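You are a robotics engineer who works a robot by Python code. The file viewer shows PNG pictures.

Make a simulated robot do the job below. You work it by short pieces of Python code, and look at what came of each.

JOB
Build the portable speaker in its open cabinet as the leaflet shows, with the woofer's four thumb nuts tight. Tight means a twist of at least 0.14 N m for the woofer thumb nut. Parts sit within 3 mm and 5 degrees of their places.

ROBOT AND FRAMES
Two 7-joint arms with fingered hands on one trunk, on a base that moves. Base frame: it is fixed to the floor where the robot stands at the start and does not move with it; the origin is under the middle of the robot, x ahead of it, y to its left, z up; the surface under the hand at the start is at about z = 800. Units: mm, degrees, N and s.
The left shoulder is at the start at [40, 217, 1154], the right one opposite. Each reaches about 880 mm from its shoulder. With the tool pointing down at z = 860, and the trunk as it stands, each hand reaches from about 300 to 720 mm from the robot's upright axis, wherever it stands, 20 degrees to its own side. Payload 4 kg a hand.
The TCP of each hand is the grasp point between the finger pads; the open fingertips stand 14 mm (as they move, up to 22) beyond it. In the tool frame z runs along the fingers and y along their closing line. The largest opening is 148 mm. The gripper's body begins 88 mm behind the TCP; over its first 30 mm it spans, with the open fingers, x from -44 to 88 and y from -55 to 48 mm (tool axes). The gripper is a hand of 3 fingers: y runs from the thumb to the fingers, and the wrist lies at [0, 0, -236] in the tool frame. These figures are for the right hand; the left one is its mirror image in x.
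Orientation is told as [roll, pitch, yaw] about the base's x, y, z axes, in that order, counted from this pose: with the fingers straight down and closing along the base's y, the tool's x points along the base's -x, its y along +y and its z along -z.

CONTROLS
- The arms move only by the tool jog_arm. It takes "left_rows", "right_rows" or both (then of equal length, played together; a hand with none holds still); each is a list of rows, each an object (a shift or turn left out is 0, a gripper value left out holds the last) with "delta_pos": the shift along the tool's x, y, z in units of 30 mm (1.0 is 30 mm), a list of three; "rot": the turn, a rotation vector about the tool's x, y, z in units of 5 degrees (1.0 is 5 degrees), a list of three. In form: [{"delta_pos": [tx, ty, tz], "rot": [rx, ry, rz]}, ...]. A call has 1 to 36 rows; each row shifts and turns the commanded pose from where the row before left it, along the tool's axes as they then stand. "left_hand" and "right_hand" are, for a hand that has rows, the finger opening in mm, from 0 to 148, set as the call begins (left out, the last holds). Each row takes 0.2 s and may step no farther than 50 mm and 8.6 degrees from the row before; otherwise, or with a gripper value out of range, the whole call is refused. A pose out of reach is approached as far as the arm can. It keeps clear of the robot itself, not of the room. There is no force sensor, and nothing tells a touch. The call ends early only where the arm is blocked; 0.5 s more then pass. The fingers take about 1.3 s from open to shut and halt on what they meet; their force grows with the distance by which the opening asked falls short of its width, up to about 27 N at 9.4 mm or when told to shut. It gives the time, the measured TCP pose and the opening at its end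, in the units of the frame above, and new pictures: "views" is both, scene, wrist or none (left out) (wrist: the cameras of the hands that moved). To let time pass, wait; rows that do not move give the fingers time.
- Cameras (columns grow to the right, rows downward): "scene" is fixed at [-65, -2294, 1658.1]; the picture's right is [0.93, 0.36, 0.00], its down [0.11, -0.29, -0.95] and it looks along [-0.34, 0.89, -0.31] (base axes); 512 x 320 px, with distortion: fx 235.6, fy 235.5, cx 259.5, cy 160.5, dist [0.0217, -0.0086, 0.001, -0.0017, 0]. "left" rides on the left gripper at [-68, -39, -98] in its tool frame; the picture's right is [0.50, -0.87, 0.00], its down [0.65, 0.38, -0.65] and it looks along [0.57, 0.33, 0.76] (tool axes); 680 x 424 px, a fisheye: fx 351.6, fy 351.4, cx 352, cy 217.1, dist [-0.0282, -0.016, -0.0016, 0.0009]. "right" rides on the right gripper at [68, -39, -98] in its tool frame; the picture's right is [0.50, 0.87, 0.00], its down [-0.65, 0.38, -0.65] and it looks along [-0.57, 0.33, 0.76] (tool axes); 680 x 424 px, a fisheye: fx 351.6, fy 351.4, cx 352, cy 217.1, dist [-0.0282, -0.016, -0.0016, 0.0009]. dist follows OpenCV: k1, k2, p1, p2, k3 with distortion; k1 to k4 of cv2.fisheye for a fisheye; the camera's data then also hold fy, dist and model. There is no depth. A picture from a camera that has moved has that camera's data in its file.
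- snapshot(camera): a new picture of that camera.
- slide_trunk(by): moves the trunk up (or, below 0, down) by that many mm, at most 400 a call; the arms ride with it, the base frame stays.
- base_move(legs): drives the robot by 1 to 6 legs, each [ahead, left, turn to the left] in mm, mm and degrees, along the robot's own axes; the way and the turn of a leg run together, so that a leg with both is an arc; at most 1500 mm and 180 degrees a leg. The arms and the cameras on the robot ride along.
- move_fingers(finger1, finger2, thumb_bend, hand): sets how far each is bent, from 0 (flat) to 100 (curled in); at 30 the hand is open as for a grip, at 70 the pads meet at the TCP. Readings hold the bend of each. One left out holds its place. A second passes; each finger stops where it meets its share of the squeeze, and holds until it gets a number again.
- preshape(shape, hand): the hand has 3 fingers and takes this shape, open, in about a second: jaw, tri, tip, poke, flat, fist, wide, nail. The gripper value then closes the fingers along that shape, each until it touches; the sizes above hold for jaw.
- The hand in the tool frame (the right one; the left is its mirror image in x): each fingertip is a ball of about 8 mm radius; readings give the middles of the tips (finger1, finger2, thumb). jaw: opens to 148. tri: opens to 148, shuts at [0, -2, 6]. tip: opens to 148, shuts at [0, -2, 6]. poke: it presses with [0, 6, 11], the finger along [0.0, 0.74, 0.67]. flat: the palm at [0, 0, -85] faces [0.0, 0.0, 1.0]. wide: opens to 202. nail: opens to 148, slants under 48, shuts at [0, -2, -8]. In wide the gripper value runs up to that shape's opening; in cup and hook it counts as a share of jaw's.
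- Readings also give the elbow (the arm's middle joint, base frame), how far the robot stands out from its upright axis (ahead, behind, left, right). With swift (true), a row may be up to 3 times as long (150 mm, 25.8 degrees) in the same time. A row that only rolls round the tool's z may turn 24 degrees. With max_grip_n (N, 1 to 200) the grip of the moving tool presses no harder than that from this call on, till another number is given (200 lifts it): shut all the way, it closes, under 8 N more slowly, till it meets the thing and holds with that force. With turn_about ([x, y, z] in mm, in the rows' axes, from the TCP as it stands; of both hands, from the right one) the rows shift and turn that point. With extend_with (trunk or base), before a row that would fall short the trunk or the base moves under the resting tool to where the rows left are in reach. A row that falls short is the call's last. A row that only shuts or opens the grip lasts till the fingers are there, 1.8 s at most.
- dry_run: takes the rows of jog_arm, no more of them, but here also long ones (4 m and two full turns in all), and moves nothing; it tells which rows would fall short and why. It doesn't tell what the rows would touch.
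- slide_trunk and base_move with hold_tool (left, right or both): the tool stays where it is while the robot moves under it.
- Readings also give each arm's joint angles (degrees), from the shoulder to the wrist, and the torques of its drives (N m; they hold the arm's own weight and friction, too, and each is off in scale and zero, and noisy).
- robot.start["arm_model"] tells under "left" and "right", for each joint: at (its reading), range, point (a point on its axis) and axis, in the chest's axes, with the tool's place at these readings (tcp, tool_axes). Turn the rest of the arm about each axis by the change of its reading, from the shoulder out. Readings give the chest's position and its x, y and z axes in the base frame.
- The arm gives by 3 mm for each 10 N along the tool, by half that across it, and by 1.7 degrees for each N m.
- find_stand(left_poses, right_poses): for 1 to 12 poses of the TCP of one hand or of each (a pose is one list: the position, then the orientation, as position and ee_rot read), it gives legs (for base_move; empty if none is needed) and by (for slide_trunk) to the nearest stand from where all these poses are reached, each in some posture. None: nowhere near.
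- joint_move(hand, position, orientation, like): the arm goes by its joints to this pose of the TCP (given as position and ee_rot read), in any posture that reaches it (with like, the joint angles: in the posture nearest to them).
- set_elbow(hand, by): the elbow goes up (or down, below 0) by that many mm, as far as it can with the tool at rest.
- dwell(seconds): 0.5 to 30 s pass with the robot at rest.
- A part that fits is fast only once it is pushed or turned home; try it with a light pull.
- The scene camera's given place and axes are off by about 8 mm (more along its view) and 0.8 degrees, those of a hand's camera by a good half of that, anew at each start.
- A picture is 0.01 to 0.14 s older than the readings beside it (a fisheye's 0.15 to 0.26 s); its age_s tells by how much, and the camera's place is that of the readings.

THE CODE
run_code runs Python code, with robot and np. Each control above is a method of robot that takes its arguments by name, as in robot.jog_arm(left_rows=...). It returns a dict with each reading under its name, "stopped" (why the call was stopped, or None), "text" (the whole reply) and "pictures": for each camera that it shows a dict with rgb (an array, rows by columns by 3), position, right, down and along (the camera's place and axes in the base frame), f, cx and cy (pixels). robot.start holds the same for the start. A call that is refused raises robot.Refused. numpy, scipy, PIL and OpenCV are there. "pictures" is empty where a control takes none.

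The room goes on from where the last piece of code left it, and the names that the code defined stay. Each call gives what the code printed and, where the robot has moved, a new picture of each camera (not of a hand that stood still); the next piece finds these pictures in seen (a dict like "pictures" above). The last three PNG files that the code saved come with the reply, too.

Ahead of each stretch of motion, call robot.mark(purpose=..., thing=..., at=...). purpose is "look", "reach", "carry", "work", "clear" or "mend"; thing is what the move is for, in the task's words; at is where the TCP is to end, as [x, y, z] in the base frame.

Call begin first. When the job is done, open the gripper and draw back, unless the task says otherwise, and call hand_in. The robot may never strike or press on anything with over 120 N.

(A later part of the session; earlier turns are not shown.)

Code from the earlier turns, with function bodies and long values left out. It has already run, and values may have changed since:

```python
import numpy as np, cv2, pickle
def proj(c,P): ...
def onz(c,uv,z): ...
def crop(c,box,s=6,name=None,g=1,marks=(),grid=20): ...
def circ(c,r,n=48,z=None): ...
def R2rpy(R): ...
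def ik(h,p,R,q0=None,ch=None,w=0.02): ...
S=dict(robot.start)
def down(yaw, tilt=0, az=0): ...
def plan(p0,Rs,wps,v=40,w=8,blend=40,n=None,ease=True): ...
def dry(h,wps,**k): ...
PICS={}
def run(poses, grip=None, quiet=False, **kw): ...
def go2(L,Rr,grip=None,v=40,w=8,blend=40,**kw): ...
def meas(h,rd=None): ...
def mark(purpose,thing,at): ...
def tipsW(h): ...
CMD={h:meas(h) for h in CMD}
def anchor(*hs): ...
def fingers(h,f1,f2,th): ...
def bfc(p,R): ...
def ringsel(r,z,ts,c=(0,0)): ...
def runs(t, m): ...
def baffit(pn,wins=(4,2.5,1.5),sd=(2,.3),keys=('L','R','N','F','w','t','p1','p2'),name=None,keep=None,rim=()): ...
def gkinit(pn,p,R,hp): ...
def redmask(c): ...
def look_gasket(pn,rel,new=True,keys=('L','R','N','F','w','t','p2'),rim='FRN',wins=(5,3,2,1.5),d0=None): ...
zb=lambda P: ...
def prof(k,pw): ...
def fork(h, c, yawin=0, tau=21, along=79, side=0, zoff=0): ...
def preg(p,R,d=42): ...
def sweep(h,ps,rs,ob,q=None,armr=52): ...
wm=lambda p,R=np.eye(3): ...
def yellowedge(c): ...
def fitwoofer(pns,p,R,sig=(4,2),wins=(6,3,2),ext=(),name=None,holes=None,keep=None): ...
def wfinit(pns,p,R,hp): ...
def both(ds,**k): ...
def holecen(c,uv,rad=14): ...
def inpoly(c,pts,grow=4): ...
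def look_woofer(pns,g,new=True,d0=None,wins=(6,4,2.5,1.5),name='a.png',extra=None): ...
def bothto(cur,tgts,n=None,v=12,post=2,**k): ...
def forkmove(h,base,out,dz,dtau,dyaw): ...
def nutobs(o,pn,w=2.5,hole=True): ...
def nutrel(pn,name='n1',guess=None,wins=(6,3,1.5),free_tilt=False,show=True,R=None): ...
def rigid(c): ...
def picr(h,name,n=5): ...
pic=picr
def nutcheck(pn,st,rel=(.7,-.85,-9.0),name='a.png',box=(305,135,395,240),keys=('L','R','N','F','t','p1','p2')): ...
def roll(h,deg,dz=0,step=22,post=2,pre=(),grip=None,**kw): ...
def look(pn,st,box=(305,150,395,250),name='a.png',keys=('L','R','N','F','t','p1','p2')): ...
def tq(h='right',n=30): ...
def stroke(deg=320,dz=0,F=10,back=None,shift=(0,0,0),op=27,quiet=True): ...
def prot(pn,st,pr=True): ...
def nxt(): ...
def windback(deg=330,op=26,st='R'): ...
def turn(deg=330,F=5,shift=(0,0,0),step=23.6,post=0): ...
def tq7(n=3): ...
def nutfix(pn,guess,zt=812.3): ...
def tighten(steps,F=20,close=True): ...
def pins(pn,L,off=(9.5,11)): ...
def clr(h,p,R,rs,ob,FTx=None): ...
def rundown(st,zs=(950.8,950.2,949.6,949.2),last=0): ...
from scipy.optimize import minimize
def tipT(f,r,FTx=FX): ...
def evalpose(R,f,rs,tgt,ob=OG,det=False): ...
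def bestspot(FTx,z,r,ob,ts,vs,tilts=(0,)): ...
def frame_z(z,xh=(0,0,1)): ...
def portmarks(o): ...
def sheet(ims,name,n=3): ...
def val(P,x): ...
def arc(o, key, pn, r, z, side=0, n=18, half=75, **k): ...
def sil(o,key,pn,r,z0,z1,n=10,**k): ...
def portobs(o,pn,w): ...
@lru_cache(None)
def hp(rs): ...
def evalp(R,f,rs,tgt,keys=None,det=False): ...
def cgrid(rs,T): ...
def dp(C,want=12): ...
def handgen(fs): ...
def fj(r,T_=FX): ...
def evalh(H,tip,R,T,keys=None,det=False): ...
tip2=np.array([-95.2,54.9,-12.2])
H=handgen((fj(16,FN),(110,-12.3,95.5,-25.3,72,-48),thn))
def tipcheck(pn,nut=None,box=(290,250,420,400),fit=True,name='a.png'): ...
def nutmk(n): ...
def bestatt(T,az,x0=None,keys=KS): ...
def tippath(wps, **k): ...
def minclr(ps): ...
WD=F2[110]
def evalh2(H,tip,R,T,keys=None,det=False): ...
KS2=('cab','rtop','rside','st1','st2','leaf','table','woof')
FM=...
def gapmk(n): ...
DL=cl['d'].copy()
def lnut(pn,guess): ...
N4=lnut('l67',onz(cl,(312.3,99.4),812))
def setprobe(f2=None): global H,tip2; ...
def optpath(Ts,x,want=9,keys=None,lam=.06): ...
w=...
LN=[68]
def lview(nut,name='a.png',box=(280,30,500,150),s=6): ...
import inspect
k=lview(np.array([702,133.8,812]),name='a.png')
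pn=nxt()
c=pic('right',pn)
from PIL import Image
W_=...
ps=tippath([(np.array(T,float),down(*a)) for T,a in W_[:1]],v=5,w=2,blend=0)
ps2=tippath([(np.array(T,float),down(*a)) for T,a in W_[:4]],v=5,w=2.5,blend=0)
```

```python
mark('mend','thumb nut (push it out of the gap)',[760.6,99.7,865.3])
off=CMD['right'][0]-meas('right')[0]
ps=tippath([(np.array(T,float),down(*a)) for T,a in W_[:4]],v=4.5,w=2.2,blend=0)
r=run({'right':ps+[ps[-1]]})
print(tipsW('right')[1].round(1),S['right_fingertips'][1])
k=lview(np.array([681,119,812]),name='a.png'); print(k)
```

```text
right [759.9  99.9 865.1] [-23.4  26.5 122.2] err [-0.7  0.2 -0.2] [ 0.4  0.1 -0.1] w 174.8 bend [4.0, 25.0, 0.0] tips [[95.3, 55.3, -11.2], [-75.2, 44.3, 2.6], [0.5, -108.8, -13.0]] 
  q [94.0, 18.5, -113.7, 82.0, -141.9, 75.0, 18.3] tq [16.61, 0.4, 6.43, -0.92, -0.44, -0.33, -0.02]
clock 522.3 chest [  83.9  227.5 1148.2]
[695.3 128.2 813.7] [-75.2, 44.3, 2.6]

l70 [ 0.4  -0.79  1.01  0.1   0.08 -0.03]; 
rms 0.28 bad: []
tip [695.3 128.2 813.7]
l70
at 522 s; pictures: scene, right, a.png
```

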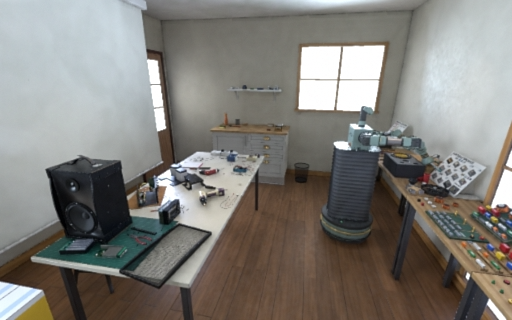

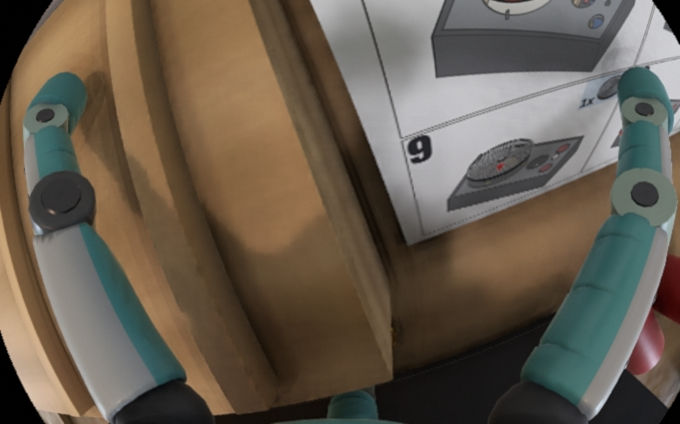

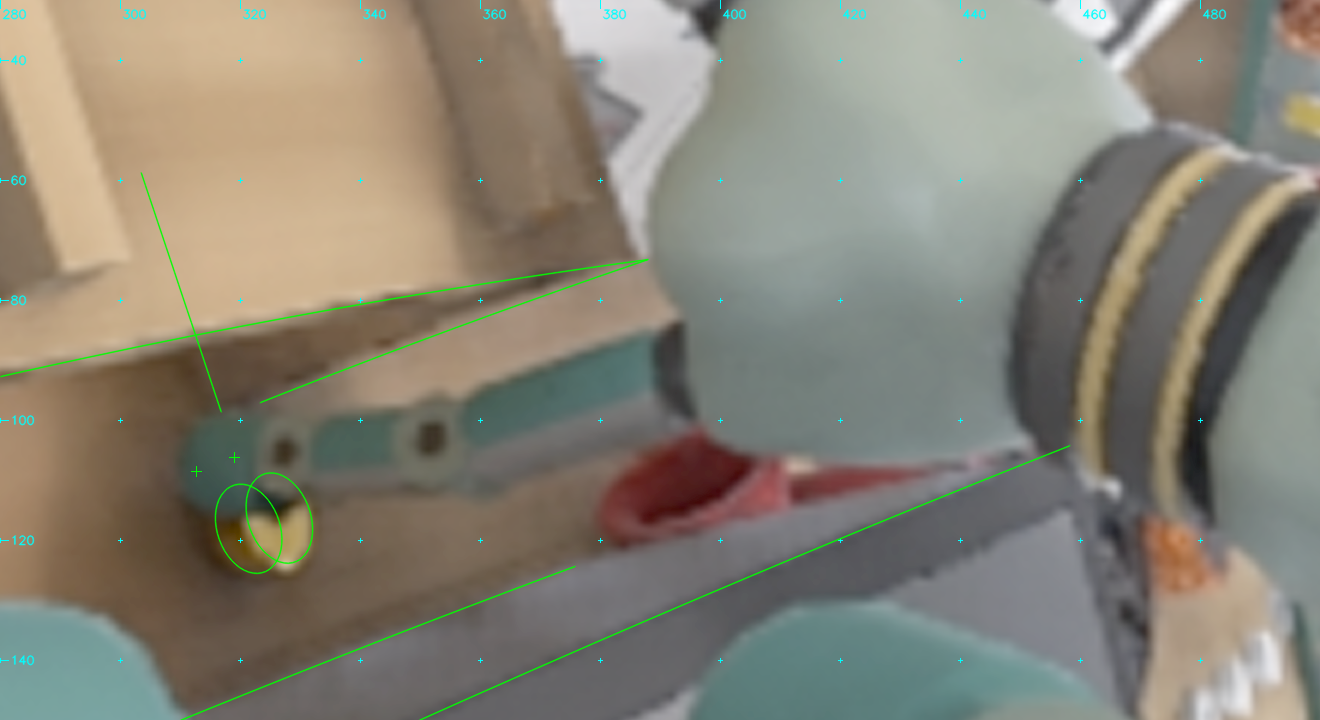

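```python
n=lnut(k,(682,119)); print(n)
print(KS2, WD)
tip_save,H_save=tip2.copy(),H
def setr(bend):
    global tip2,H
    tb={4:(-95.3,55.3,-11.2),15:(-85.5,50,-3.5),25:(-75.2,44.3,2.6)}[bend]
    tp=np.array(tb); r_=np.hypot(*tp[:2]); m=fj(r_,FM); f2=(r_,tp[2])+m[2:]
    tip2=tp; H=handgen((WD,f2,WD))
setr(4)
Ts=[(679,139,813.5),(682,119,813.5),(685,100,813.5),(688,80,813.5),(691,60,813.5),(694,40,813.5),(697,20,813.5),(698,0,813.5)]
o=optpath(Ts,(128,40,344),want=11)
setprobe()
```

```text
[682.45725329 118.75520461 812.01240228]
('cab', 'rtop', 'rside', 'st1', 'st2', 'leaf', 'table', 'woof') (110, -12.3, 95.5, -25.3, 72, -48)
[679.  139.  813.5] [128.  37. 342.] [(9.2, 'cab', 'palm'), (9.2, 'leaf', 'f10'), (9.3, 'rtop', 'th0')]
[682.  119.  813.5] [131.  40. 342.] [(8.3, 'cab', 'palm'), (8.3, 'st1', 'th0'), (8.4, 'rside', 'f21')]
[685.  100.  813.5] [130.  41. 346.] [(6.9, 'cab', 'palm'), (6.9, 'st1', 'th0'), (7.3, 'leaf', 'f10')]
[688.   80.  813.5] [129.  41. 342.] [(9.8, 'cab', 'palm'), (9.8, 'leaf', 'f10'), (9.8, 'st1', 'th0')]
[691.   60.  813.5] [135.  44. 341.] [(8.9, 'leaf', 'f10'), (9.1, 'cab', 'palm'), (9.2, 'st1', 'th0')]
[694.   40.  813.5] [141.  47. 341.] [(7.7, 'cab', 'palm'), (7.7, 'leaf', 'th1'), (7.9, 'st1', 'th0')]
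[697.   20.  813.5] [147.  49. 341.] [(5.4, 'cab', 'palm'), (5.4, 'leaf', 'f10'), (6.0, 'rtop', 'th0')]
[698.    0.  813.5] [153.  51. 345.] [(2.0, 'cab', 'palm'), (2.0, 'leaf', 'f10'), (3.9, 'rtop', 'th0')]
at 522 s; pictures: none, as the robot has not moved
```

```python
setr(4)
KA=('cab','rtop','rside','st1','st2','leaf','table','woof','p1','p1f','p2','p2f','shaft','knob','grille')
Ts=[(694,-115,813.5),(696,-80,813.5),(698,-40,813.5),(698,0,813.5),(695,30,813.5),(692,55,813.5),(689,70,813.5),(687,85,813.5),(685,100,813.5),(682,120,813.5),(679,139,813.5)]
o2=optpath(Ts,(45,42,245),want=12,keys=KA)
setprobe()
```

```text
[ 694.  -115.   813.5] [ 45.  42. 245.] [(14.8, 'leaf', 'th0'), (21.1, 'table', 'f21'), (42.7, 'p2f', 'f22')]
[696.  -80.  813.5] [ 45.  42. 245.] [(13.0, 'leaf', 'th0'), (21.1, 'table', 'f21'), (31.9, 'p2f', 'f22')]
[698.  -40.  813.5] [ 45.  42. 245.] [(12.0, 'leaf', 'th0'), (14.5, 'p1f', 'f20'), (18.8, 'p1', 'f20')]
[698.    0.  813.5] [ 45.  42. 245.] [(12.0, 'leaf', 'th0'), (21.1, 'table', 'f21'), (22.4, 'cab', 'palm')]
[695.   30.  813.5] [ 45.  42. 245.] [(13.4, 'cab', 'palm'), (14.5, 'leaf', 'th0'), (21.1, 'table', 'f21')]
[692.   55.  813.5] [ 45.  47. 241.] [(12.0, 'cab', 'f12'), (12.0, 'leaf', 'th0'), (21.0, 'table', 'f21')]
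[689.   70.  813.5] [ 45.  50. 241.] [(12.0, 'cab', 'f11'), (14.6, 'leaf', 'th0'), (16.9, 'rtop', 'f22')]
[687.   85.  813.5] [ 43.  49. 230.] [(12.0, 'cab', 'f11'), (12.0, 'leaf', 'th0'), (12.0, 'rtop', 'f22')]
[685.  100.  813.5] [ 32.  46. 212.] [(7.4, 'cab', 'f11'), (7.4, 'rside', 'f21'), (8.0, 'leaf', 'palm')]
[682.  120.  813.5] [ 18.  46. 189.] [(3.7, 'cab', 'f11'), (3.7, 'rside', 'f22'), (3.9, 'leaf', 'palm')]
[679.  139.  813.5] [ 11.  45. 179.] [(1.1, 'cab', 'f11'), (1.1, 'rtop', 'f22'), (1.5, 'rside', 'f22')]
at 522 s; pictures: none, as the robot has not moved
```

```python
Rq=down(128,37,343); T=np.array([700,131,824.]); p=T-Rq@tip2
for b in(25,15,4):
    setr(b); Tq=p+Rq@tip2; print(b,Tq.round(1),evalh2(H,tip2,Rq,Tq,det=True)[1])
setprobe()
```

```text
25 [700. 131. 824.] [(9.7, 'rside', 'f20'), (11.3, 'rtop', 'f22'), (11.4, 'cab', 'palm')]
15 [687.9 136.  821.8] [(11.4, 'cab', 'palm'), (12.0, 'rtop', 'f22'), (14.6, 'leaf', 'f10')]
4 [675.4 141.2 821.3] [(11.4, 'cab', 'palm'), (13.6, 'rtop', 'f22'), (14.6, 'leaf', 'f10')]
at 522 s; pictures: none, as the robot has not moved
```

```python
mark('mend','thumb nut (push it along the gap)',p)
ps=tippath([(T,Rq)],v=6,w=3,blend=0); run({'right':ps},quiet=True)
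fingers('right',None,4,None)
print(S['right_fingertips'],setprobe(),tipsW('right')[1].round(1))
k=lview(n,name='a.png'); n=lnut(k,n); print(n)
```

```text
right [761.3 105.5 878.7] [-23.2  29.3 121.7] err [-1.7  0.9  0.3] [ 0.1  0.3 -0.1] w 174.9 bend [4.0, 4.0, 0.0] tips [[95.3, 55.3, -11.2], [-96.3, 54.9, -11.9], [0.5, -108.8, -13.0]] 
  q [95.7, 16.5, -115.0, 82.1, -143.1, 77.9, 18.9] tq [16.42, -0.07, 6.44, -0.83, -0.56, -0.19, -0.01]
clock 524.5 chest [  83.9  227.6 1148.2]
[[95.3, 55.3, -11.2], [-96.3, 54.9, -11.9], [0.5, -108.8, -13.0]] (np.float64(110.84989851145556), np.float64(-11.9), 96.03118656965972, -25.873681495232507, 72.21247462786388, -48.21247462786389) [673.  143.5 822.3]

l71 [ 0.41 -1.01  0.76  0.11  0.14 -0.04]; 
rms 0.31 bad: []
tip [673.  143.5 822.3]
[680.3555723  120.07258062 811.99677184]
at 525 s; pictures: scene, right, a.png
```

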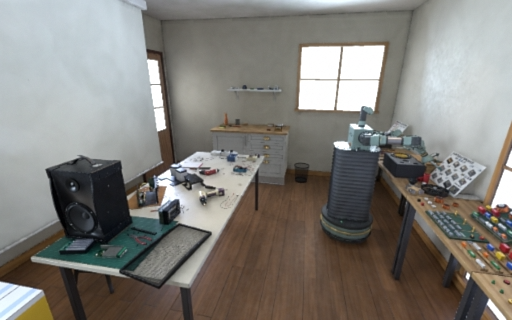

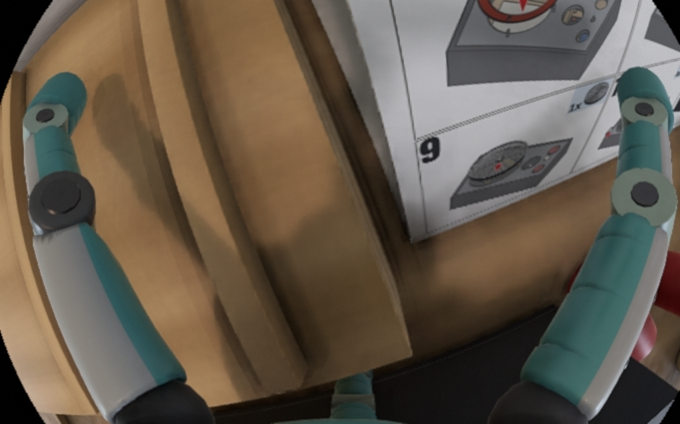

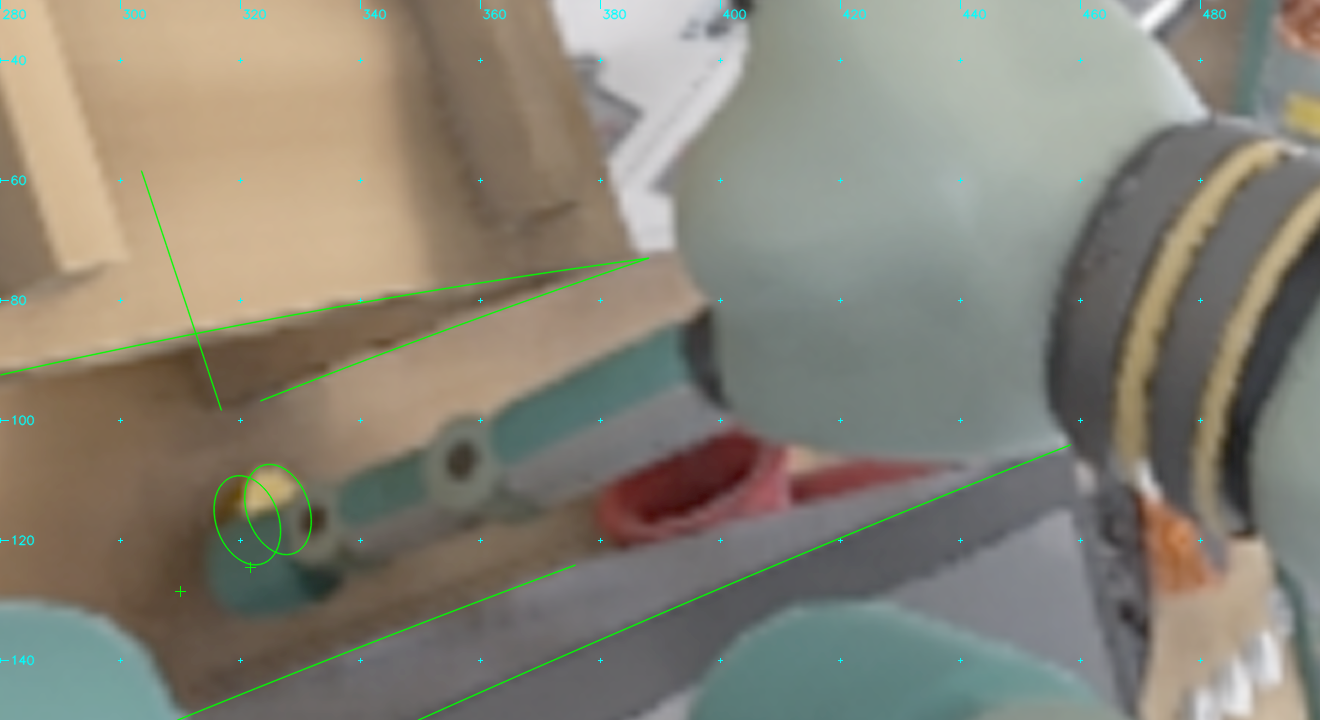

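```python
n=np.array([682.4,118.8,812])
T0=np.array([680.8,139.5,813.5]); ps=tippath([(T0,down(128,38,342))],v=5,w=3,blend=0); run({'right':ps+[ps[-1]]},quiet=True)
tp=tipsW('right')[1]; d=(n-tp)[:2]; print(tp.round(1),(d/np.linalg.norm(d)).round(3),np.linalg.norm(d))
k=lview(n,name='a.png',box=(290,80,400,150),s=10)
```

```text
[679.7 139.4 814. ] [ 0.132 -0.991] 20.79867393317172

l72 [ 0.39 -1.18  0.46  0.09  0.16 -0.04]; 
rms 0.3 bad: []
tip [679.7 139.4 814. ]
at 526 s; pictures: scene, right, a.png
```

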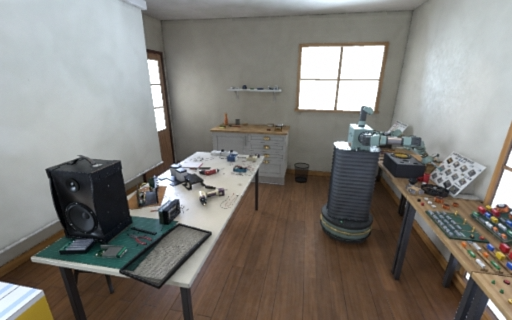

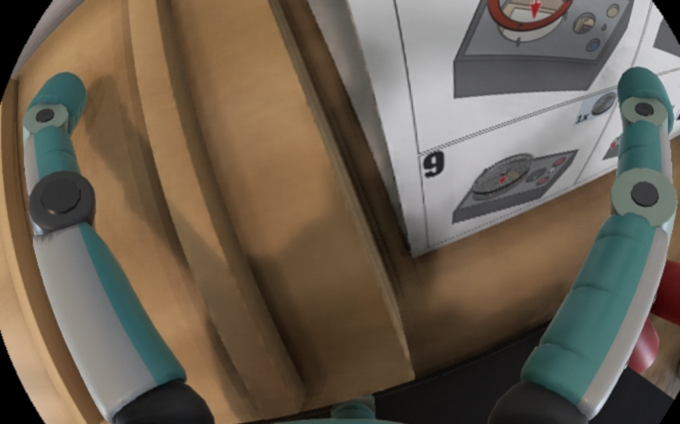

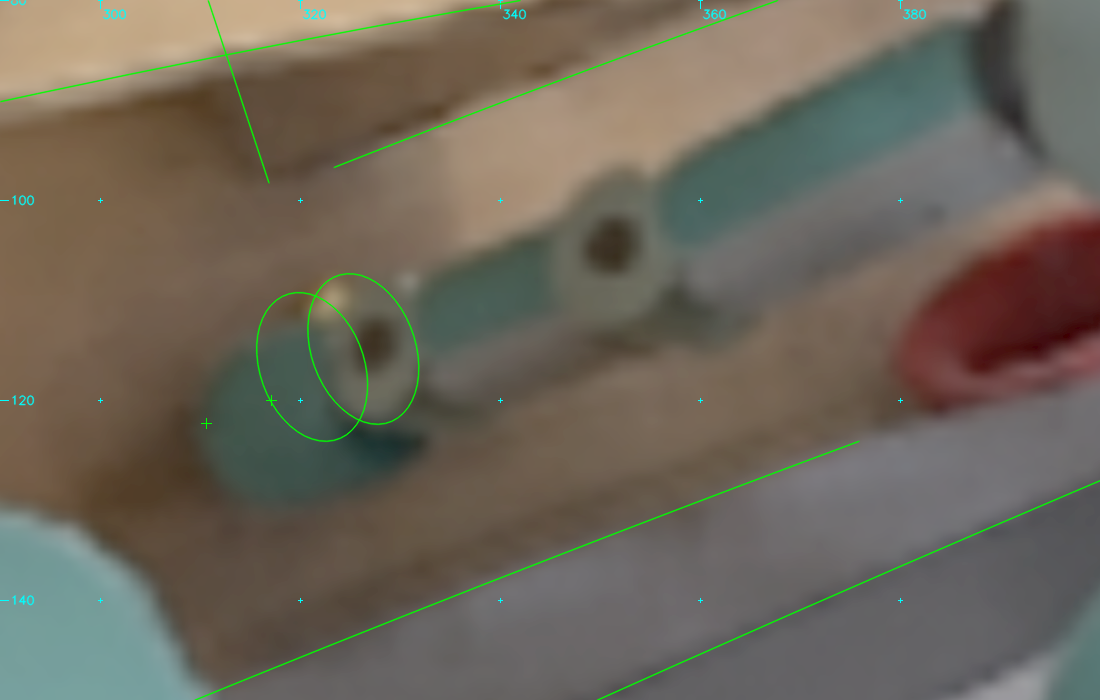

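```python
Tc=CMD['right'][0]+CMD['right'][1]@tip2; d=np.array([.165,-.986,0])
W_=[(Tc+d*20,(131,40,342)),(Tc+d*39,(130,41,345)),(Tc+d*57,(129,41,342))]
for T,a in W_: print(T.round(1),evalh2(H,tip2,down(*a),T-[1.1,0,0],det=True)[1])
ps=tippath([(T,down(*a)) for T,a in W_],v=7,w=3,blend=0); run({'right':ps+[ps[-1]]},quiet=True)
tp=tipsW('right')[1]; k=lview(tp+d*17.5,name='a.png',box=(300,70,410,140),s=10)
```

```text
[684.1 119.8 813.5] [(7.0, 'rside', 'f21'), (7.9, 'leaf', 'f10'), (8.4, 'rtop', 'f22')]
[687.2 101.  813.5] [(6.6, 'leaf', 'f10'), (6.6, 'st1', 'th0'), (6.9, 'rside', 'f21')]
[690.2  83.3 813.5] [(7.8, 'leaf', 'f10'), (8.6, 'st1', 'th0'), (11.2, 'cab', 'palm')]

l73 [ 0.39 -0.83  1.5   0.17  0.04 -0.01]; 
rms 0.33 bad: []
tip [688.4  83.8 813.2]
at 529 s; pictures: scene, right, a.png
```

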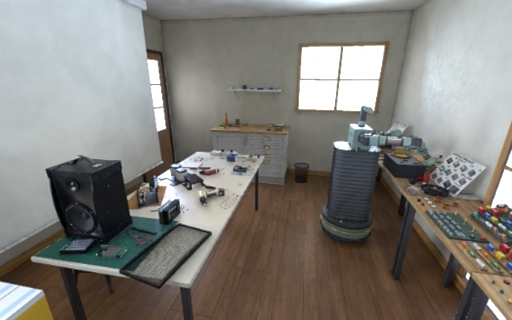

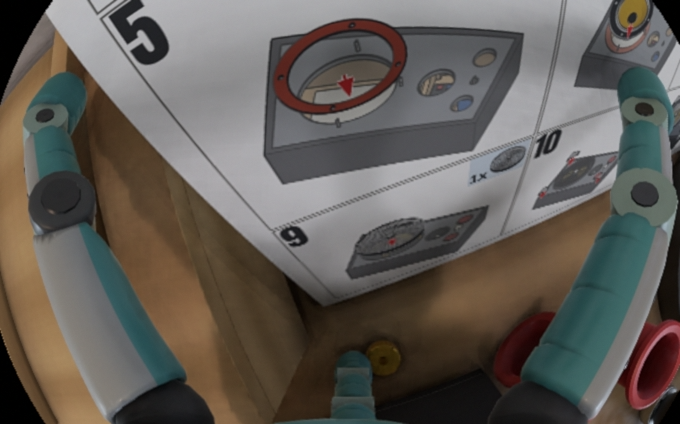

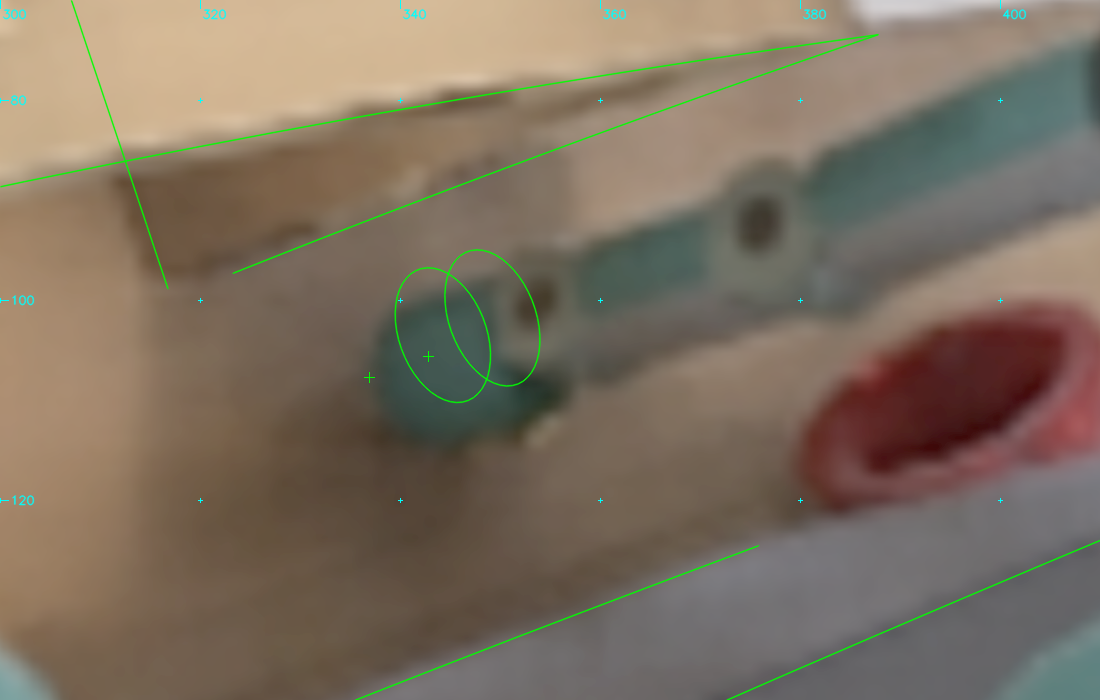

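```python
pn=nxt(); c=pic('right',pn); print(pn)
g=onz(c,(385,356),812); print(g)
n=lnut(pn,g); print(n, tipsW('right')[1])
tp=tipsW('right')[1]
crop(c,(310,320,430,410),9,g=.6,marks=[circ(n,9.5),circ(n-[0,0,9],9.5),tp],name='a.png')
```

```text
r118
[685.13411174  63.89595798 812.        ]
[682.72941264  65.8654293  812.03449942] [688.41617312  83.81006301 813.22187446]
at 529 s; pictures: a.png
```

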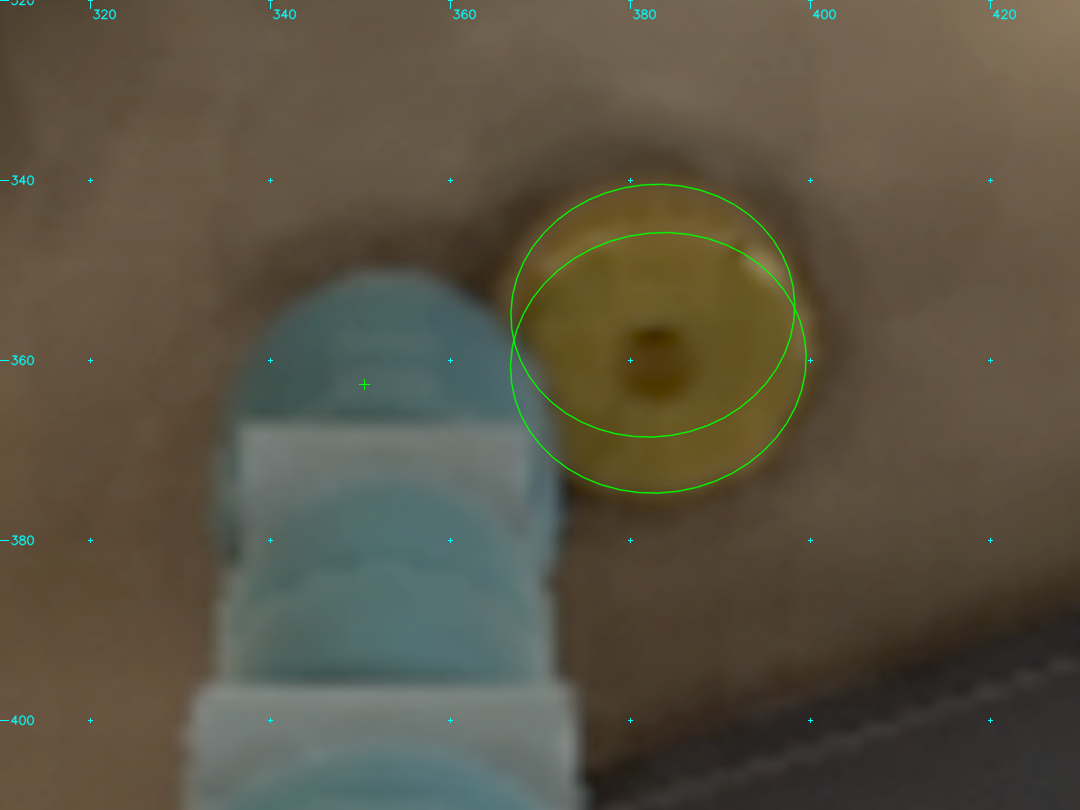

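```python
KA=('cab','rtop','rside','st1','st2','leaf','table','woof','p1','p1f','p2','p2f','shaft','knob','grille')
def swing(z):
    x=np.array([41,213,688,86.]); out=[]
    for yaw in np.arange(125,40,-10):
        xp=x.copy()
        f=lambda y:-min(12,evalh2(H,tip2,down(yaw,y[0],yaw+y[1]),np.array([y[2],y[3],z]),KA))+.05*np.abs(y-xp).sum()
        s=minimize(f,x,method='Nelder-Mead',options=dict(maxfev=300,initial_simplex=x+np.vstack([np.zeros(4),np.eye(4)*6]))); x=s.x
        print(yaw,x.round(0),evalh2(H,tip2,down(yaw,x[0],yaw+x[1]),np.array([x[2],x[3],z]),det=True)[1])
swing(835); print(); swing(855)
o2=optpath([(677.6,85.2,813.5),(684,62,813.5),(690,38,813.5)],(43,49,230),want=12,keys=KA)
```

```text
125 [ 42. 213. 688.  86.] [(12.0, 'leaf', 'th1'), (15.4, 'rside', 'f21'), (15.5, 'rtop', 'f21')]
115 [ 48. 208. 685.  96.] [(12.0, 'leaf', 'th0'), (12.0, 'rside', 'f21'), (12.0, 'rtop', 'f21')]
105 [ 56. 197. 682. 105.] [(12.0, 'cab', 'palm'), (12.0, 'leaf', 'th0'), (12.0, 'rside', 'f21')]
95 [ 64. 192. 677. 119.] [(12.0, 'cab', 'palm'), (12.0, 'leaf', 'th0'), (12.0, 'rtop', 'f22')]
85 [ 72. 193. 675. 128.] [(10.0, 'cab', 'palm'), (10.0, 'leaf', 'th0'), (10.0, 'rtop', 'f22')]
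75 [ 71. 199. 677. 128.] [(6.2, 'cab', 'palm'), (6.2, 'leaf', 'th0'), (11.5, 'rtop', 'f22')]
65 [ 56. 203. 678. 128.] [(12.0, 'rtop', 'f22'), (12.3, 'cab', 'palm'), (14.7, 'leaf', 'th0')]
55 [ 56. 205. 677. 128.] [(12.0, 'rtop', 'f22'), (12.1, 'cab', 'palm'), (18.6, 'st1', 'f22')]
45 [ 56. 206. 676. 128.] [(12.0, 'rtop', 'f22'), (12.9, 'cab', 'palm'), (17.9, 'st1', 'f22')]

125 [ 41. 213. 688.  86.] [(12.8, 'leaf', 'th1'), (15.2, 'rtop', 'f21'), (15.4, 'rside', 'f21')]
115 [ 53. 213. 688.  86.] [(12.2, 'leaf', 'th0'), (13.1, 'cab', 'f22'), (17.3, 'rside', 'f20')]
105 [ 57. 215. 693.  81.] [(12.0, 'cab', 'f22'), (12.0, 'leaf', 'th0'), (17.8, 'rside', 'f20')]
95 [ 57. 215. 693.  81.] [(13.4, 'leaf', 'th0'), (13.9, 'cab', 'f22'), (17.1, 'rside', 'f20')]
85 [ 57. 215. 693.  81.] [(16.2, 'rside', 'f21'), (16.2, 'rtop', 'f21'), (16.5, 'cab', 'f22')]
75 [ 57. 215. 693.  81.] [(14.6, 'rtop', 'f21'), (14.7, 'rside', 'f21'), (19.5, 'cab', 'f22')]
65 [ 57. 215. 693.  81.] [(12.9, 'rtop', 'f21'), (13.2, 'rside', 'f21'), (21.2, 'cab', 'palm')]
55 [ 57. 215. 692.  81.] [(12.0, 'rtop', 'f21'), (12.4, 'rside', 'f21'), (22.9, 'cab', 'palm')]
45 [ 57. 215. 690.  81.] [(12.0, 'rtop', 'f21'), (12.6, 'rside', 'f21'), (24.8, 'cab', 'palm')]
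[677.6  85.2 813.5] [ 43.  49. 230.] [(12.0, 'rtop', 'f22'), (12.2, 'rside', 'f22'), (12.3, 'cab', 'f11')]
[684.   62.  813.5] [ 43.  49. 230.] [(13.5, 'cab', 'f11'), (16.1, 'leaf', 'th0'), (20.6, 'table', 'f21')]
[690.   38.  813.5] [ 43.  49. 230.] [(12.0, 'leaf', 'th0'), (20.7, 'table', 'f21'), (24.1, 'cab', 'f12')]
at 529 s; pictures: none, as the robot has not moved
```

```python
cl=PICS[k]; print({a:np.round(cl[a],2) for a in cl if a in('p','R','pos','position','along','right','down')}); print(list(cl.keys()))
pL,RL=meas('left'); print(pL,R2rpy(RL))
wp=[((689,85,850),(124,43,337)),((692,81,860),(100,54,313)),((692,81,860),(70,54,280)),((686,83,845),(50,51,247)),((679,86,824),(43,49,230))]
ps=tippath([(np.array(T,float),down(*a)) for T,a in wp],v=18,w=7.5,blend=12)
print(len(ps))
for p_,R_ in ps: print((p_+R_@tip2).round(0),evalh2(H,tip2,R_,p_+R_@tip2,det=True)[1][:2],(p_-236*R_[:,2]).round(0))
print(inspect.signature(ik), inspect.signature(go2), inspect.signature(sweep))
```

```text
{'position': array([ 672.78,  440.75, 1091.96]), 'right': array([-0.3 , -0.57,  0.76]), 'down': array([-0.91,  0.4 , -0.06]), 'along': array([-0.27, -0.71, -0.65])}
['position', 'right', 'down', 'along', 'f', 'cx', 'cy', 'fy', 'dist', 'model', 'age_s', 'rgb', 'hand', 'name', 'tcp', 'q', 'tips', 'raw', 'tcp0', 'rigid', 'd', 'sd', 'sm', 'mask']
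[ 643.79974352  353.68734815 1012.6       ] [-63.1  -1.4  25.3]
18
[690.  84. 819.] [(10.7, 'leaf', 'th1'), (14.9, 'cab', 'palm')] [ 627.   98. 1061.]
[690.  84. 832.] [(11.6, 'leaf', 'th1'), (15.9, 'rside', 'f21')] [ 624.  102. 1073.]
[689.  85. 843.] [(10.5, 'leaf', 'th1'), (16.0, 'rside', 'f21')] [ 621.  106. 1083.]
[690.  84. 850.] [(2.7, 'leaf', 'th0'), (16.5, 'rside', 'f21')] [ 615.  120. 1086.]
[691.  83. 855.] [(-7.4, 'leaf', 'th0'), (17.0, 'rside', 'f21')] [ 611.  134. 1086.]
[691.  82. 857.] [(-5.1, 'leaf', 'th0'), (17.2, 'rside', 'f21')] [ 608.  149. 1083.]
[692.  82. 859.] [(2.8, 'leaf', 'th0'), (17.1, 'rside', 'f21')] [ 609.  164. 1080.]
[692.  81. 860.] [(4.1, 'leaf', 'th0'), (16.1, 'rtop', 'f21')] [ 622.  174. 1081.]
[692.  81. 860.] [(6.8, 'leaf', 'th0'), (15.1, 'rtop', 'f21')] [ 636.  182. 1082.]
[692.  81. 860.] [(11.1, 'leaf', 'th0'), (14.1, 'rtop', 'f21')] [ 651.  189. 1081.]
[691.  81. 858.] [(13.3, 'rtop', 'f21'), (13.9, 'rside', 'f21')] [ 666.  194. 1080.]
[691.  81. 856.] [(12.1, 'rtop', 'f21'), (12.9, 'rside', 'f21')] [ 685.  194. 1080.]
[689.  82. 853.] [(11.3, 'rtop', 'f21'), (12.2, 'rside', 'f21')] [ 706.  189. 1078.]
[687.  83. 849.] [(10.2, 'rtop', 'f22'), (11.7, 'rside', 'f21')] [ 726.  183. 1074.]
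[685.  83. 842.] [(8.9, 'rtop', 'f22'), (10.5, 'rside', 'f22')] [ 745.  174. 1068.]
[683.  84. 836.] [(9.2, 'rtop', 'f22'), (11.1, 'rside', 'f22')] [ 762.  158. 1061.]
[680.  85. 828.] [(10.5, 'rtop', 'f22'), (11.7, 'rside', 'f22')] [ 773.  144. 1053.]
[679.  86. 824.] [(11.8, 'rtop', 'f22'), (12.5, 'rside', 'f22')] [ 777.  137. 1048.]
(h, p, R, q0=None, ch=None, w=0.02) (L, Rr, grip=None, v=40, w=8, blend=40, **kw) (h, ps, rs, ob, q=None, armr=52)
at 529 s; pictures: none, as the robot has not moved
```

```python
def trial(wp,pr=False,**k):
    ps=tippath([(np.array(T,float),down(*a)) for T,a in wp],**k)
    cs=[evalh2(H,tip2,R_,p_+R_@tip2,det=True)[1][0] for p_,R_ in ps]
    if pr:
        for (p_,R_),c_ in zip(ps,cs): print((p_+R_@tip2).round(0),c_,(p_-236*R_[:,2]).round(0))
    return ps,min(cs)
wp=[((688,84,852),(128,48,341)),((689,80,874),(108,57,322)),((690,80,872),(72,56,283)),((684,81,846),(50,51,247)),((678,85,824),(43,49,230))]
ps,m=trial(wp,True,v=18,w=7.5,blend=12)
q=np.array(S['right_joints']) if 'right_joints' in S else None; print([k_ for k_ in S.keys()])
```

```text
[690.  83. 820.] (13.1, 'leaf', 'th1') [ 623.   99. 1060.]
[689.  84. 833.] (17.0, 'rside', 'f21') [ 613.  102. 1070.]
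[688.  84. 846.] (18.0, 'rside', 'f20') [ 600.  107. 1079.]
[688.  83. 857.] (17.2, 'cab', 'f22') [ 592.  121. 1085.]
[689.  82. 865.] (14.0, 'leaf', 'th0') [ 586.  136. 1087.]
[689.  81. 869.] (14.4, 'cab', 'f22') [ 583.  152. 1084.]
[689.  80. 872.] (16.6, 'cab', 'f22') [ 595.  165. 1087.]
[689.  80. 873.] (18.8, 'leaf', 'th0') [ 608.  176. 1089.]
[690.  80. 873.] (18.3, 'rtop', 'f21') [ 624.  186. 1089.]
[689.  80. 871.] (17.3, 'rtop', 'f21') [ 639.  194. 1088.]
[689.  80. 869.] (16.4, 'rtop', 'f21') [ 656.  199. 1086.]
[688.  80. 865.] (15.4, 'rtop', 'f21') [ 678.  198. 1086.]
[687.  80. 860.] (14.4, 'rtop', 'f21') [ 700.  192. 1084.]
[686.  81. 853.] (13.5, 'rtop', 'f21') [ 722.  184. 1078.]
[684.  82. 845.] (11.6, 'rtop', 'f22') [ 741.  173. 1070.]
[681.  83. 837.] (11.3, 'rtop', 'f22') [ 760.  157. 1062.]
[679.  84. 828.] (12.0, 'rtop', 'f22') [ 771.  143. 1053.]
[678.  85. 824.] (13.0, 'rtop', 'f22') [ 776.  136. 1048.]
['stopped', 'text', 'clock', 'left_position', 'left_ee_rot', 'left_grip_width', 'left_shape', 'left_bend', 'left_fingertips', 'left_joint angles', 'left_joint torques', 'left_elbow', 'right_position', 'right_ee_rot', 'right_grip_width', 'right_shape', 'right_bend', 'right_fingertips', 'right_joint angles', 'right_joint torques', 'right_elbow', 'trunk travel left (down, up)', 'robot x, y, heading', 'stands out', 'chest position', 'chest axes', 'pictures', 'arm_model', "right joints allow a turn about the tool's z of", "left joints allow a turn about the tool's z of"]
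at 529 s; pictures: none, as the robot has not moved
```

```python
from scipy.spatial.transform import Rotation as Rot
a0=np.array(cl['along']); a1=np.array([0.05,-.84,-.54]); a1/=np.linalg.norm(a1)
ax=np.cross(a0,a1); RLn=Rot.from_rotvec(ax/np.linalg.norm(ax)*np.arccos(a0@a1)).as_matrix()@RL
pLn=np.array([505,545,1050.]); print(R2rpy(RLn),(pLn-236*RLn[:,2]).round(0))
anchor('left')
pl=plan(*CMD['left'],[(pLn,RLn)],n=12)
pl=pl+[pl[-1]]*(len(ps)-len(pl))
q=np.array(S['right_joint angles'])
for p_,R_ in ps[::3]+ps[-1:]:
    r_=ik('right',p_,R_,q); q=r_[0]; print(np.round(q),r_[1:])
print(np.round(ik('left',pLn,RLn,np.array(S['left_joint angles']))[0]),S['left_joint angles'])
```

```text
[-76.66232196  -5.03786918  41.64784566] [ 349.  713. 1104.]
[  96.   22. -117.   84. -149.   75.   20.] (0.0,)
[ 102.   20. -122.   93. -158.   88.   30.] (0.0,)
[ 105.   12. -127.   89. -157.  107.   37.] (0.0,)
[ 103.    4. -128.   72. -148.  120.   34.] (0.0,)
[  98.   -3. -132.   47. -140.  131.   22.] (0.0,)
[  86.  -10. -140.   11. -138.  148.   -4.] (15.2,)
[  85.   -8. -140.   11. -135.  152.   -6.] (26.6,)
[  91.  100. -100.  125.  -29.   25.  -88.] [61.9, 52.7, -54.4, 106.6, -96.2, 53.8, -38.7]
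at 529 s; pictures: none, as the robot has not moved
```

```python
SH=np.array([119,10,1149.])
F2=setprobe()
def wd(R,T): return np.linalg.norm(T-R@tip2-236*R[:,2]-SH)
def optp(Ts,x,Hh,want=10,lam=.05,keys=KA,lim=622):
    x=np.array(x,float); out=[]
    for T in Ts:
        T=np.array(T,float); xp=x.copy()
        def f(y):
            R=down(*y); return -min(want,evalh2(Hh,tip2,R,T,keys))+lam*np.abs(y-xp).sum()+max(0,wd(R,T)-lim)
        s=minimize(f,x,method='Nelder-Mead',options=dict(maxfev=260,initial_simplex=x+np.vstack([np.zeros(3),np.eye(3)*6]))); x=s.x
        print(T,x.round(0),evalh2(Hh,tip2,down(*x),T,det=True)[1],round(wd(down(*x),T))); out.append(x.copy())
    return out
Ts=[(677.6,85.2,813.5),(684,62,813.5),(690,38,813.5),(696,10,813.5),(698,-20,813.5),(697,-60,813.5),(693,-112,813.5)]
for nm,Hh,x0 in(('wide',H,(55,47,258)),('th65',handgen((WD,F2,fj(65,FM))),(85,44,290)),('both65',handgen((fj(65,FM),F2,fj(65,FM))),(85,44,290))):
    print(nm); optp(Ts,x0,Hh)
```

```text
wide
[677.6  85.2 813.5] [ 58.  44. 257.] [(2.2, 'cab', 'palm'), (2.3, 'leaf', 'th0'), (12.8, 'rtop', 'f22')] 622
[684.   62.  813.5] [ 56.  46. 257.] [(5.2, 'cab', 'palm'), (5.2, 'leaf', 'th0'), (20.8, 'table', 'f21')] 622
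[690.   38.  813.5] [ 53.  47. 257.] [(8.1, 'cab', 'palm'), (8.1, 'leaf', 'th0'), (20.8, 'table', 'f21')] 621
[696.   10.  813.5] [ 51.  48. 257.] [(10.0, 'cab', 'palm'), (10.0, 'leaf', 'th0'), (20.8, 'table', 'f21')] 620
[698.  -20.  813.5] [ 51.  48. 257.] [(10.0, 'leaf', 'th0'), (18.2, 'p1f', 'f20'), (19.1, 'p1', 'f20')] 618
[697.  -60.  813.5] [ 51.  48. 257.] [(10.8, 'leaf', 'th0'), (20.8, 'table', 'f21'), (20.9, 'p1f', 'f20')] 614
[ 693.  -112.   813.5] [ 51.  48. 257.] [(14.3, 'leaf', 'th0'), (20.8, 'table', 'f21'), (32.9, 'p2f', 'f22')] 611
th65
[677.6  85.2 813.5] [ 81.  59. 278.] [(3.0, 'cab', 'palm'), (3.0, 'leaf', 'th0'), (3.2, 'st1', 'palm')] 615
[684.   62.  813.5] [ 71.  57. 271.] [(8.5, 'cab', 'palm'), (8.5, 'rtop', 'f22'), (9.5, 'leaf', 'th0')] 622
[690.   38.  813.5] [ 69.  57. 271.] [(10.0, 'leaf', 'th0'), (10.7, 'cab', 'palm'), (20.5, 'table', 'f21')] 617
[696.   10.  813.5] [ 67.  57. 271.] [(10.0, 'leaf', 'th0'), (13.3, 'cab', 'palm'), (20.5, 'table', 'f21')] 612
[698.  -20.  813.5] [ 67.  57. 271.] [(10.0, 'leaf', 'th0'), (16.1, 'cab', 'palm'), (18.1, 'p1f', 'f20')] 608
[697.  -60.  813.5] [ 67.  57. 271.] [(10.8, 'leaf', 'th0'), (19.2, 'p1f', 'f20'), (20.5, 'table', 'f21')] 601
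[ 693.  -112.   813.5] [ 67.  57. 271.] [(14.3, 'leaf', 'th0'), (20.5, 'table', 'f21'), (28.5, 'p2f', 'f22')] 595
both65
[677.6  85.2 813.5] [ 81.  59. 278.] [(3.0, 'cab', 'palm'), (3.0, 'leaf', 'th0'), (3.2, 'st1', 'palm')] 615
[684.   62.  813.5] [ 71.  57. 271.] [(8.5, 'cab', 'palm'), (8.5, 'rtop', 'f22'), (9.5, 'leaf', 'th0')] 622
[690.   38.  813.5] [ 69.  57. 271.] [(10.0, 'leaf', 'th0'), (10.7, 'cab', 'palm'), (20.5, 'table', 'f21')] 617
[696.   10.  813.5] [ 67.  57. 271.] [(10.0, 'leaf', 'th0'), (13.3, 'cab', 'palm'), (20.5, 'table', 'f21')] 612
[698.  -20.  813.5] [ 67.  57. 271.] [(10.0, 'leaf', 'th0'), (16.1, 'cab', 'palm'), (18.1, 'p1f', 'f20')] 608
[697.  -60.  813.5] [ 67.  57. 271.] [(10.8, 'leaf', 'th0'), (19.2, 'p1f', 'f20'), (20.5, 'table', 'f21')] 601
[ 693.  -112.   813.5] [ 67.  57. 271.] [(14.3, 'leaf', 'th0'), (20.5, 'table', 'f21'), (28.5, 'p2f', 'f22')] 595
at 529 s; pictures: none, as the robot has not moved
```

```python
Ts=[(677.6,85.8,813.5),(682,68,813.5),(686.5,51,813.5),(691,34,813.5)]
xs=optp(Ts,(129,41,342),H,want=9)
```

```text
[677.6  85.8 813.5] [128.  37. 342.] [(7.6, 'cab', 'palm'), (7.6, 'st1', 'th0'), (7.8, 'leaf', 'th1')] 524
[682.   68.  813.5] [133.  41. 342.] [(7.7, 'cab', 'palm'), (7.7, 'leaf', 'th1'), (7.7, 'st1', 'th0')] 519
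[686.5  51.  813.5] [138.  44. 341.] [(7.3, 'cab', 'palm'), (7.3, 'leaf', 'f10'), (7.7, 'st1', 'th0')] 514
[691.   34.  813.5] [143.  47. 341.] [(6.5, 'cab', 'palm'), (6.5, 'leaf', 'f10'), (6.5, 'st1', 'th0')] 512
at 529 s; pictures: none, as the robot has not moved
```

```python
def tipnow(): return tipsW('right')[1]
def tipcmd(): return CMD['right'][0]+CMD['right'][1]@tip2
def rnut(g,name='a.png',show_=True):
    pn=nxt(); c=pic('right',pn); n=lnut(pn,g); tp=tipnow()
    if show_:
        u=proj(c,n); u=np.ravel(u); x0=int(np.clip(u[0]-70,0,540)); y0=int(np.clip(u[1]-50,0,324))
        crop(c,(x0,y0,x0+140,y0+100),7,g=.6,marks=[circ(n,10),circ(n-[0,0,9],10),tp],name=name)
    d=(n-tp)[:2]; print(pn,'nut',n.round(1),'tip',tp.round(1),'dir',(d/np.linalg.norm(d)).round(3),round(np.linalg.norm(d),1))
    return n
ps=tippath([(np.array([683.5,87.5,813.7]),down(128.5,39,342)),(np.array([677.2,86.3,813.7]),down(128,37.5,342))],v=5,w=2.5,blend=3); run({'right':ps+[ps[-1]]},quiet=True)
n=rnut(n)
```

```text
r119 nut [681.1  66.  812. ] tip [675.9  87.  815. ] dir [ 0.242 -0.97 ] 21.7
at 530 s; pictures: scene, right, a.png
```

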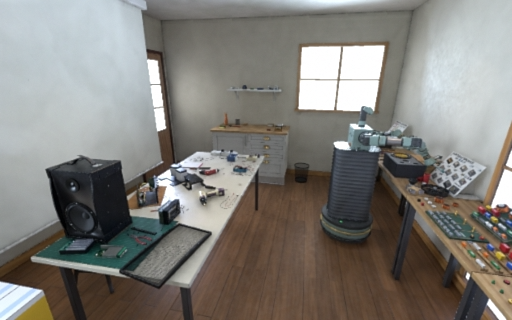

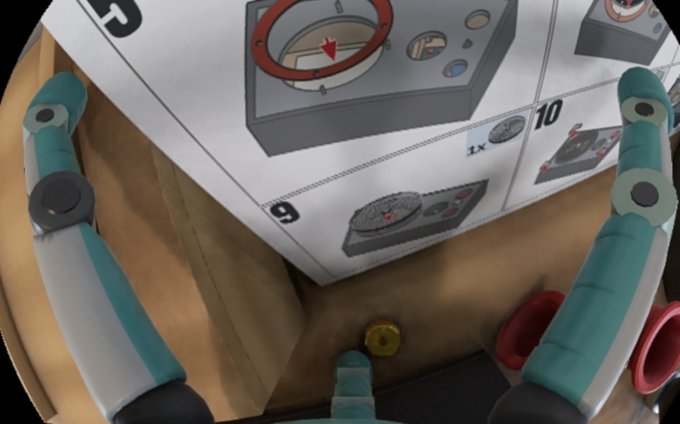

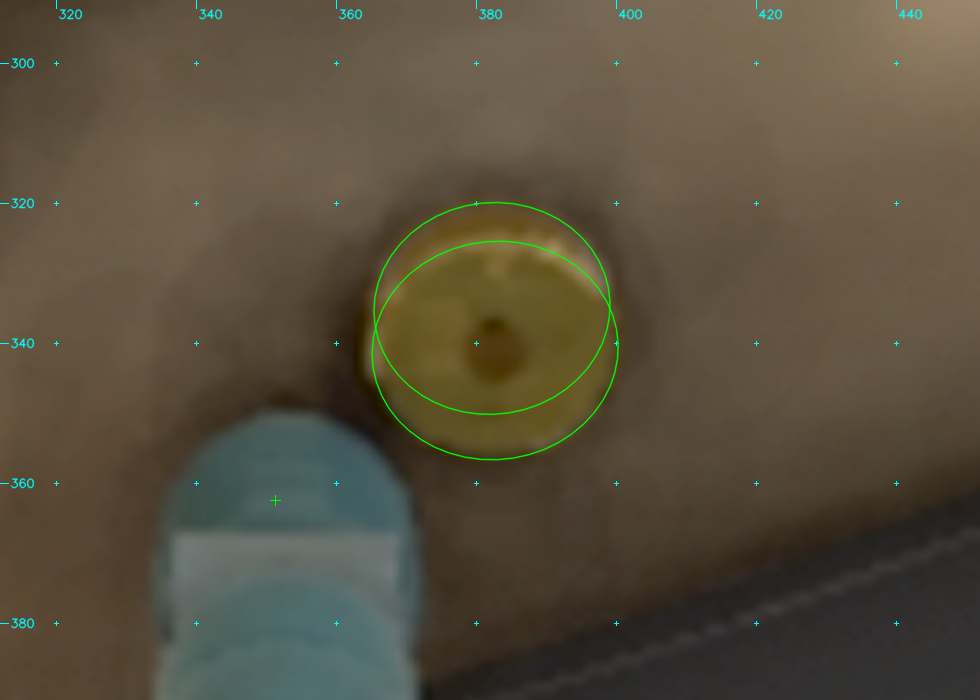

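```python
Tc=tipcmd(); Tc[2]=812.8; d=np.array([.255,-.967,0])
W_=[(Tc+d*18,(133,41,342)),(Tc+d*36,(138,44,341)),(Tc+d*54,(143,47,341))]
for T,a in W_: print(T.round(1),evalh2(H,tip2,down(*a),T+[-1.1,.7,1],det=True)[1])
ps=tippath([(T,down(*a)) for T,a in W_],v=7,w=3,blend=0); run({'right':ps+[ps[-1]]},quiet=True)
n=rnut(tipnow()+d*18)
```

```text
[681.8  68.9 812.8] [(6.2, 'cab', 'palm'), (6.5, 'st1', 'th0'), (10.5, 'leaf', 'f10')]
[686.4  51.5 812.8] [(5.6, 'st1', 'th0'), (6.2, 'cab', 'palm'), (9.3, 'leaf', 'f10')]
[691.   34.1 812.8] [(4.6, 'cab', 'palm'), (5.7, 'st1', 'th0'), (8.4, 'leaf', 'th1')]
r120 nut [694.5  19.6 812. ] tip [690.1  35.5 812.3] dir [ 0.265 -0.964] 16.4
at 532 s; pictures: scene, right, a.png
```

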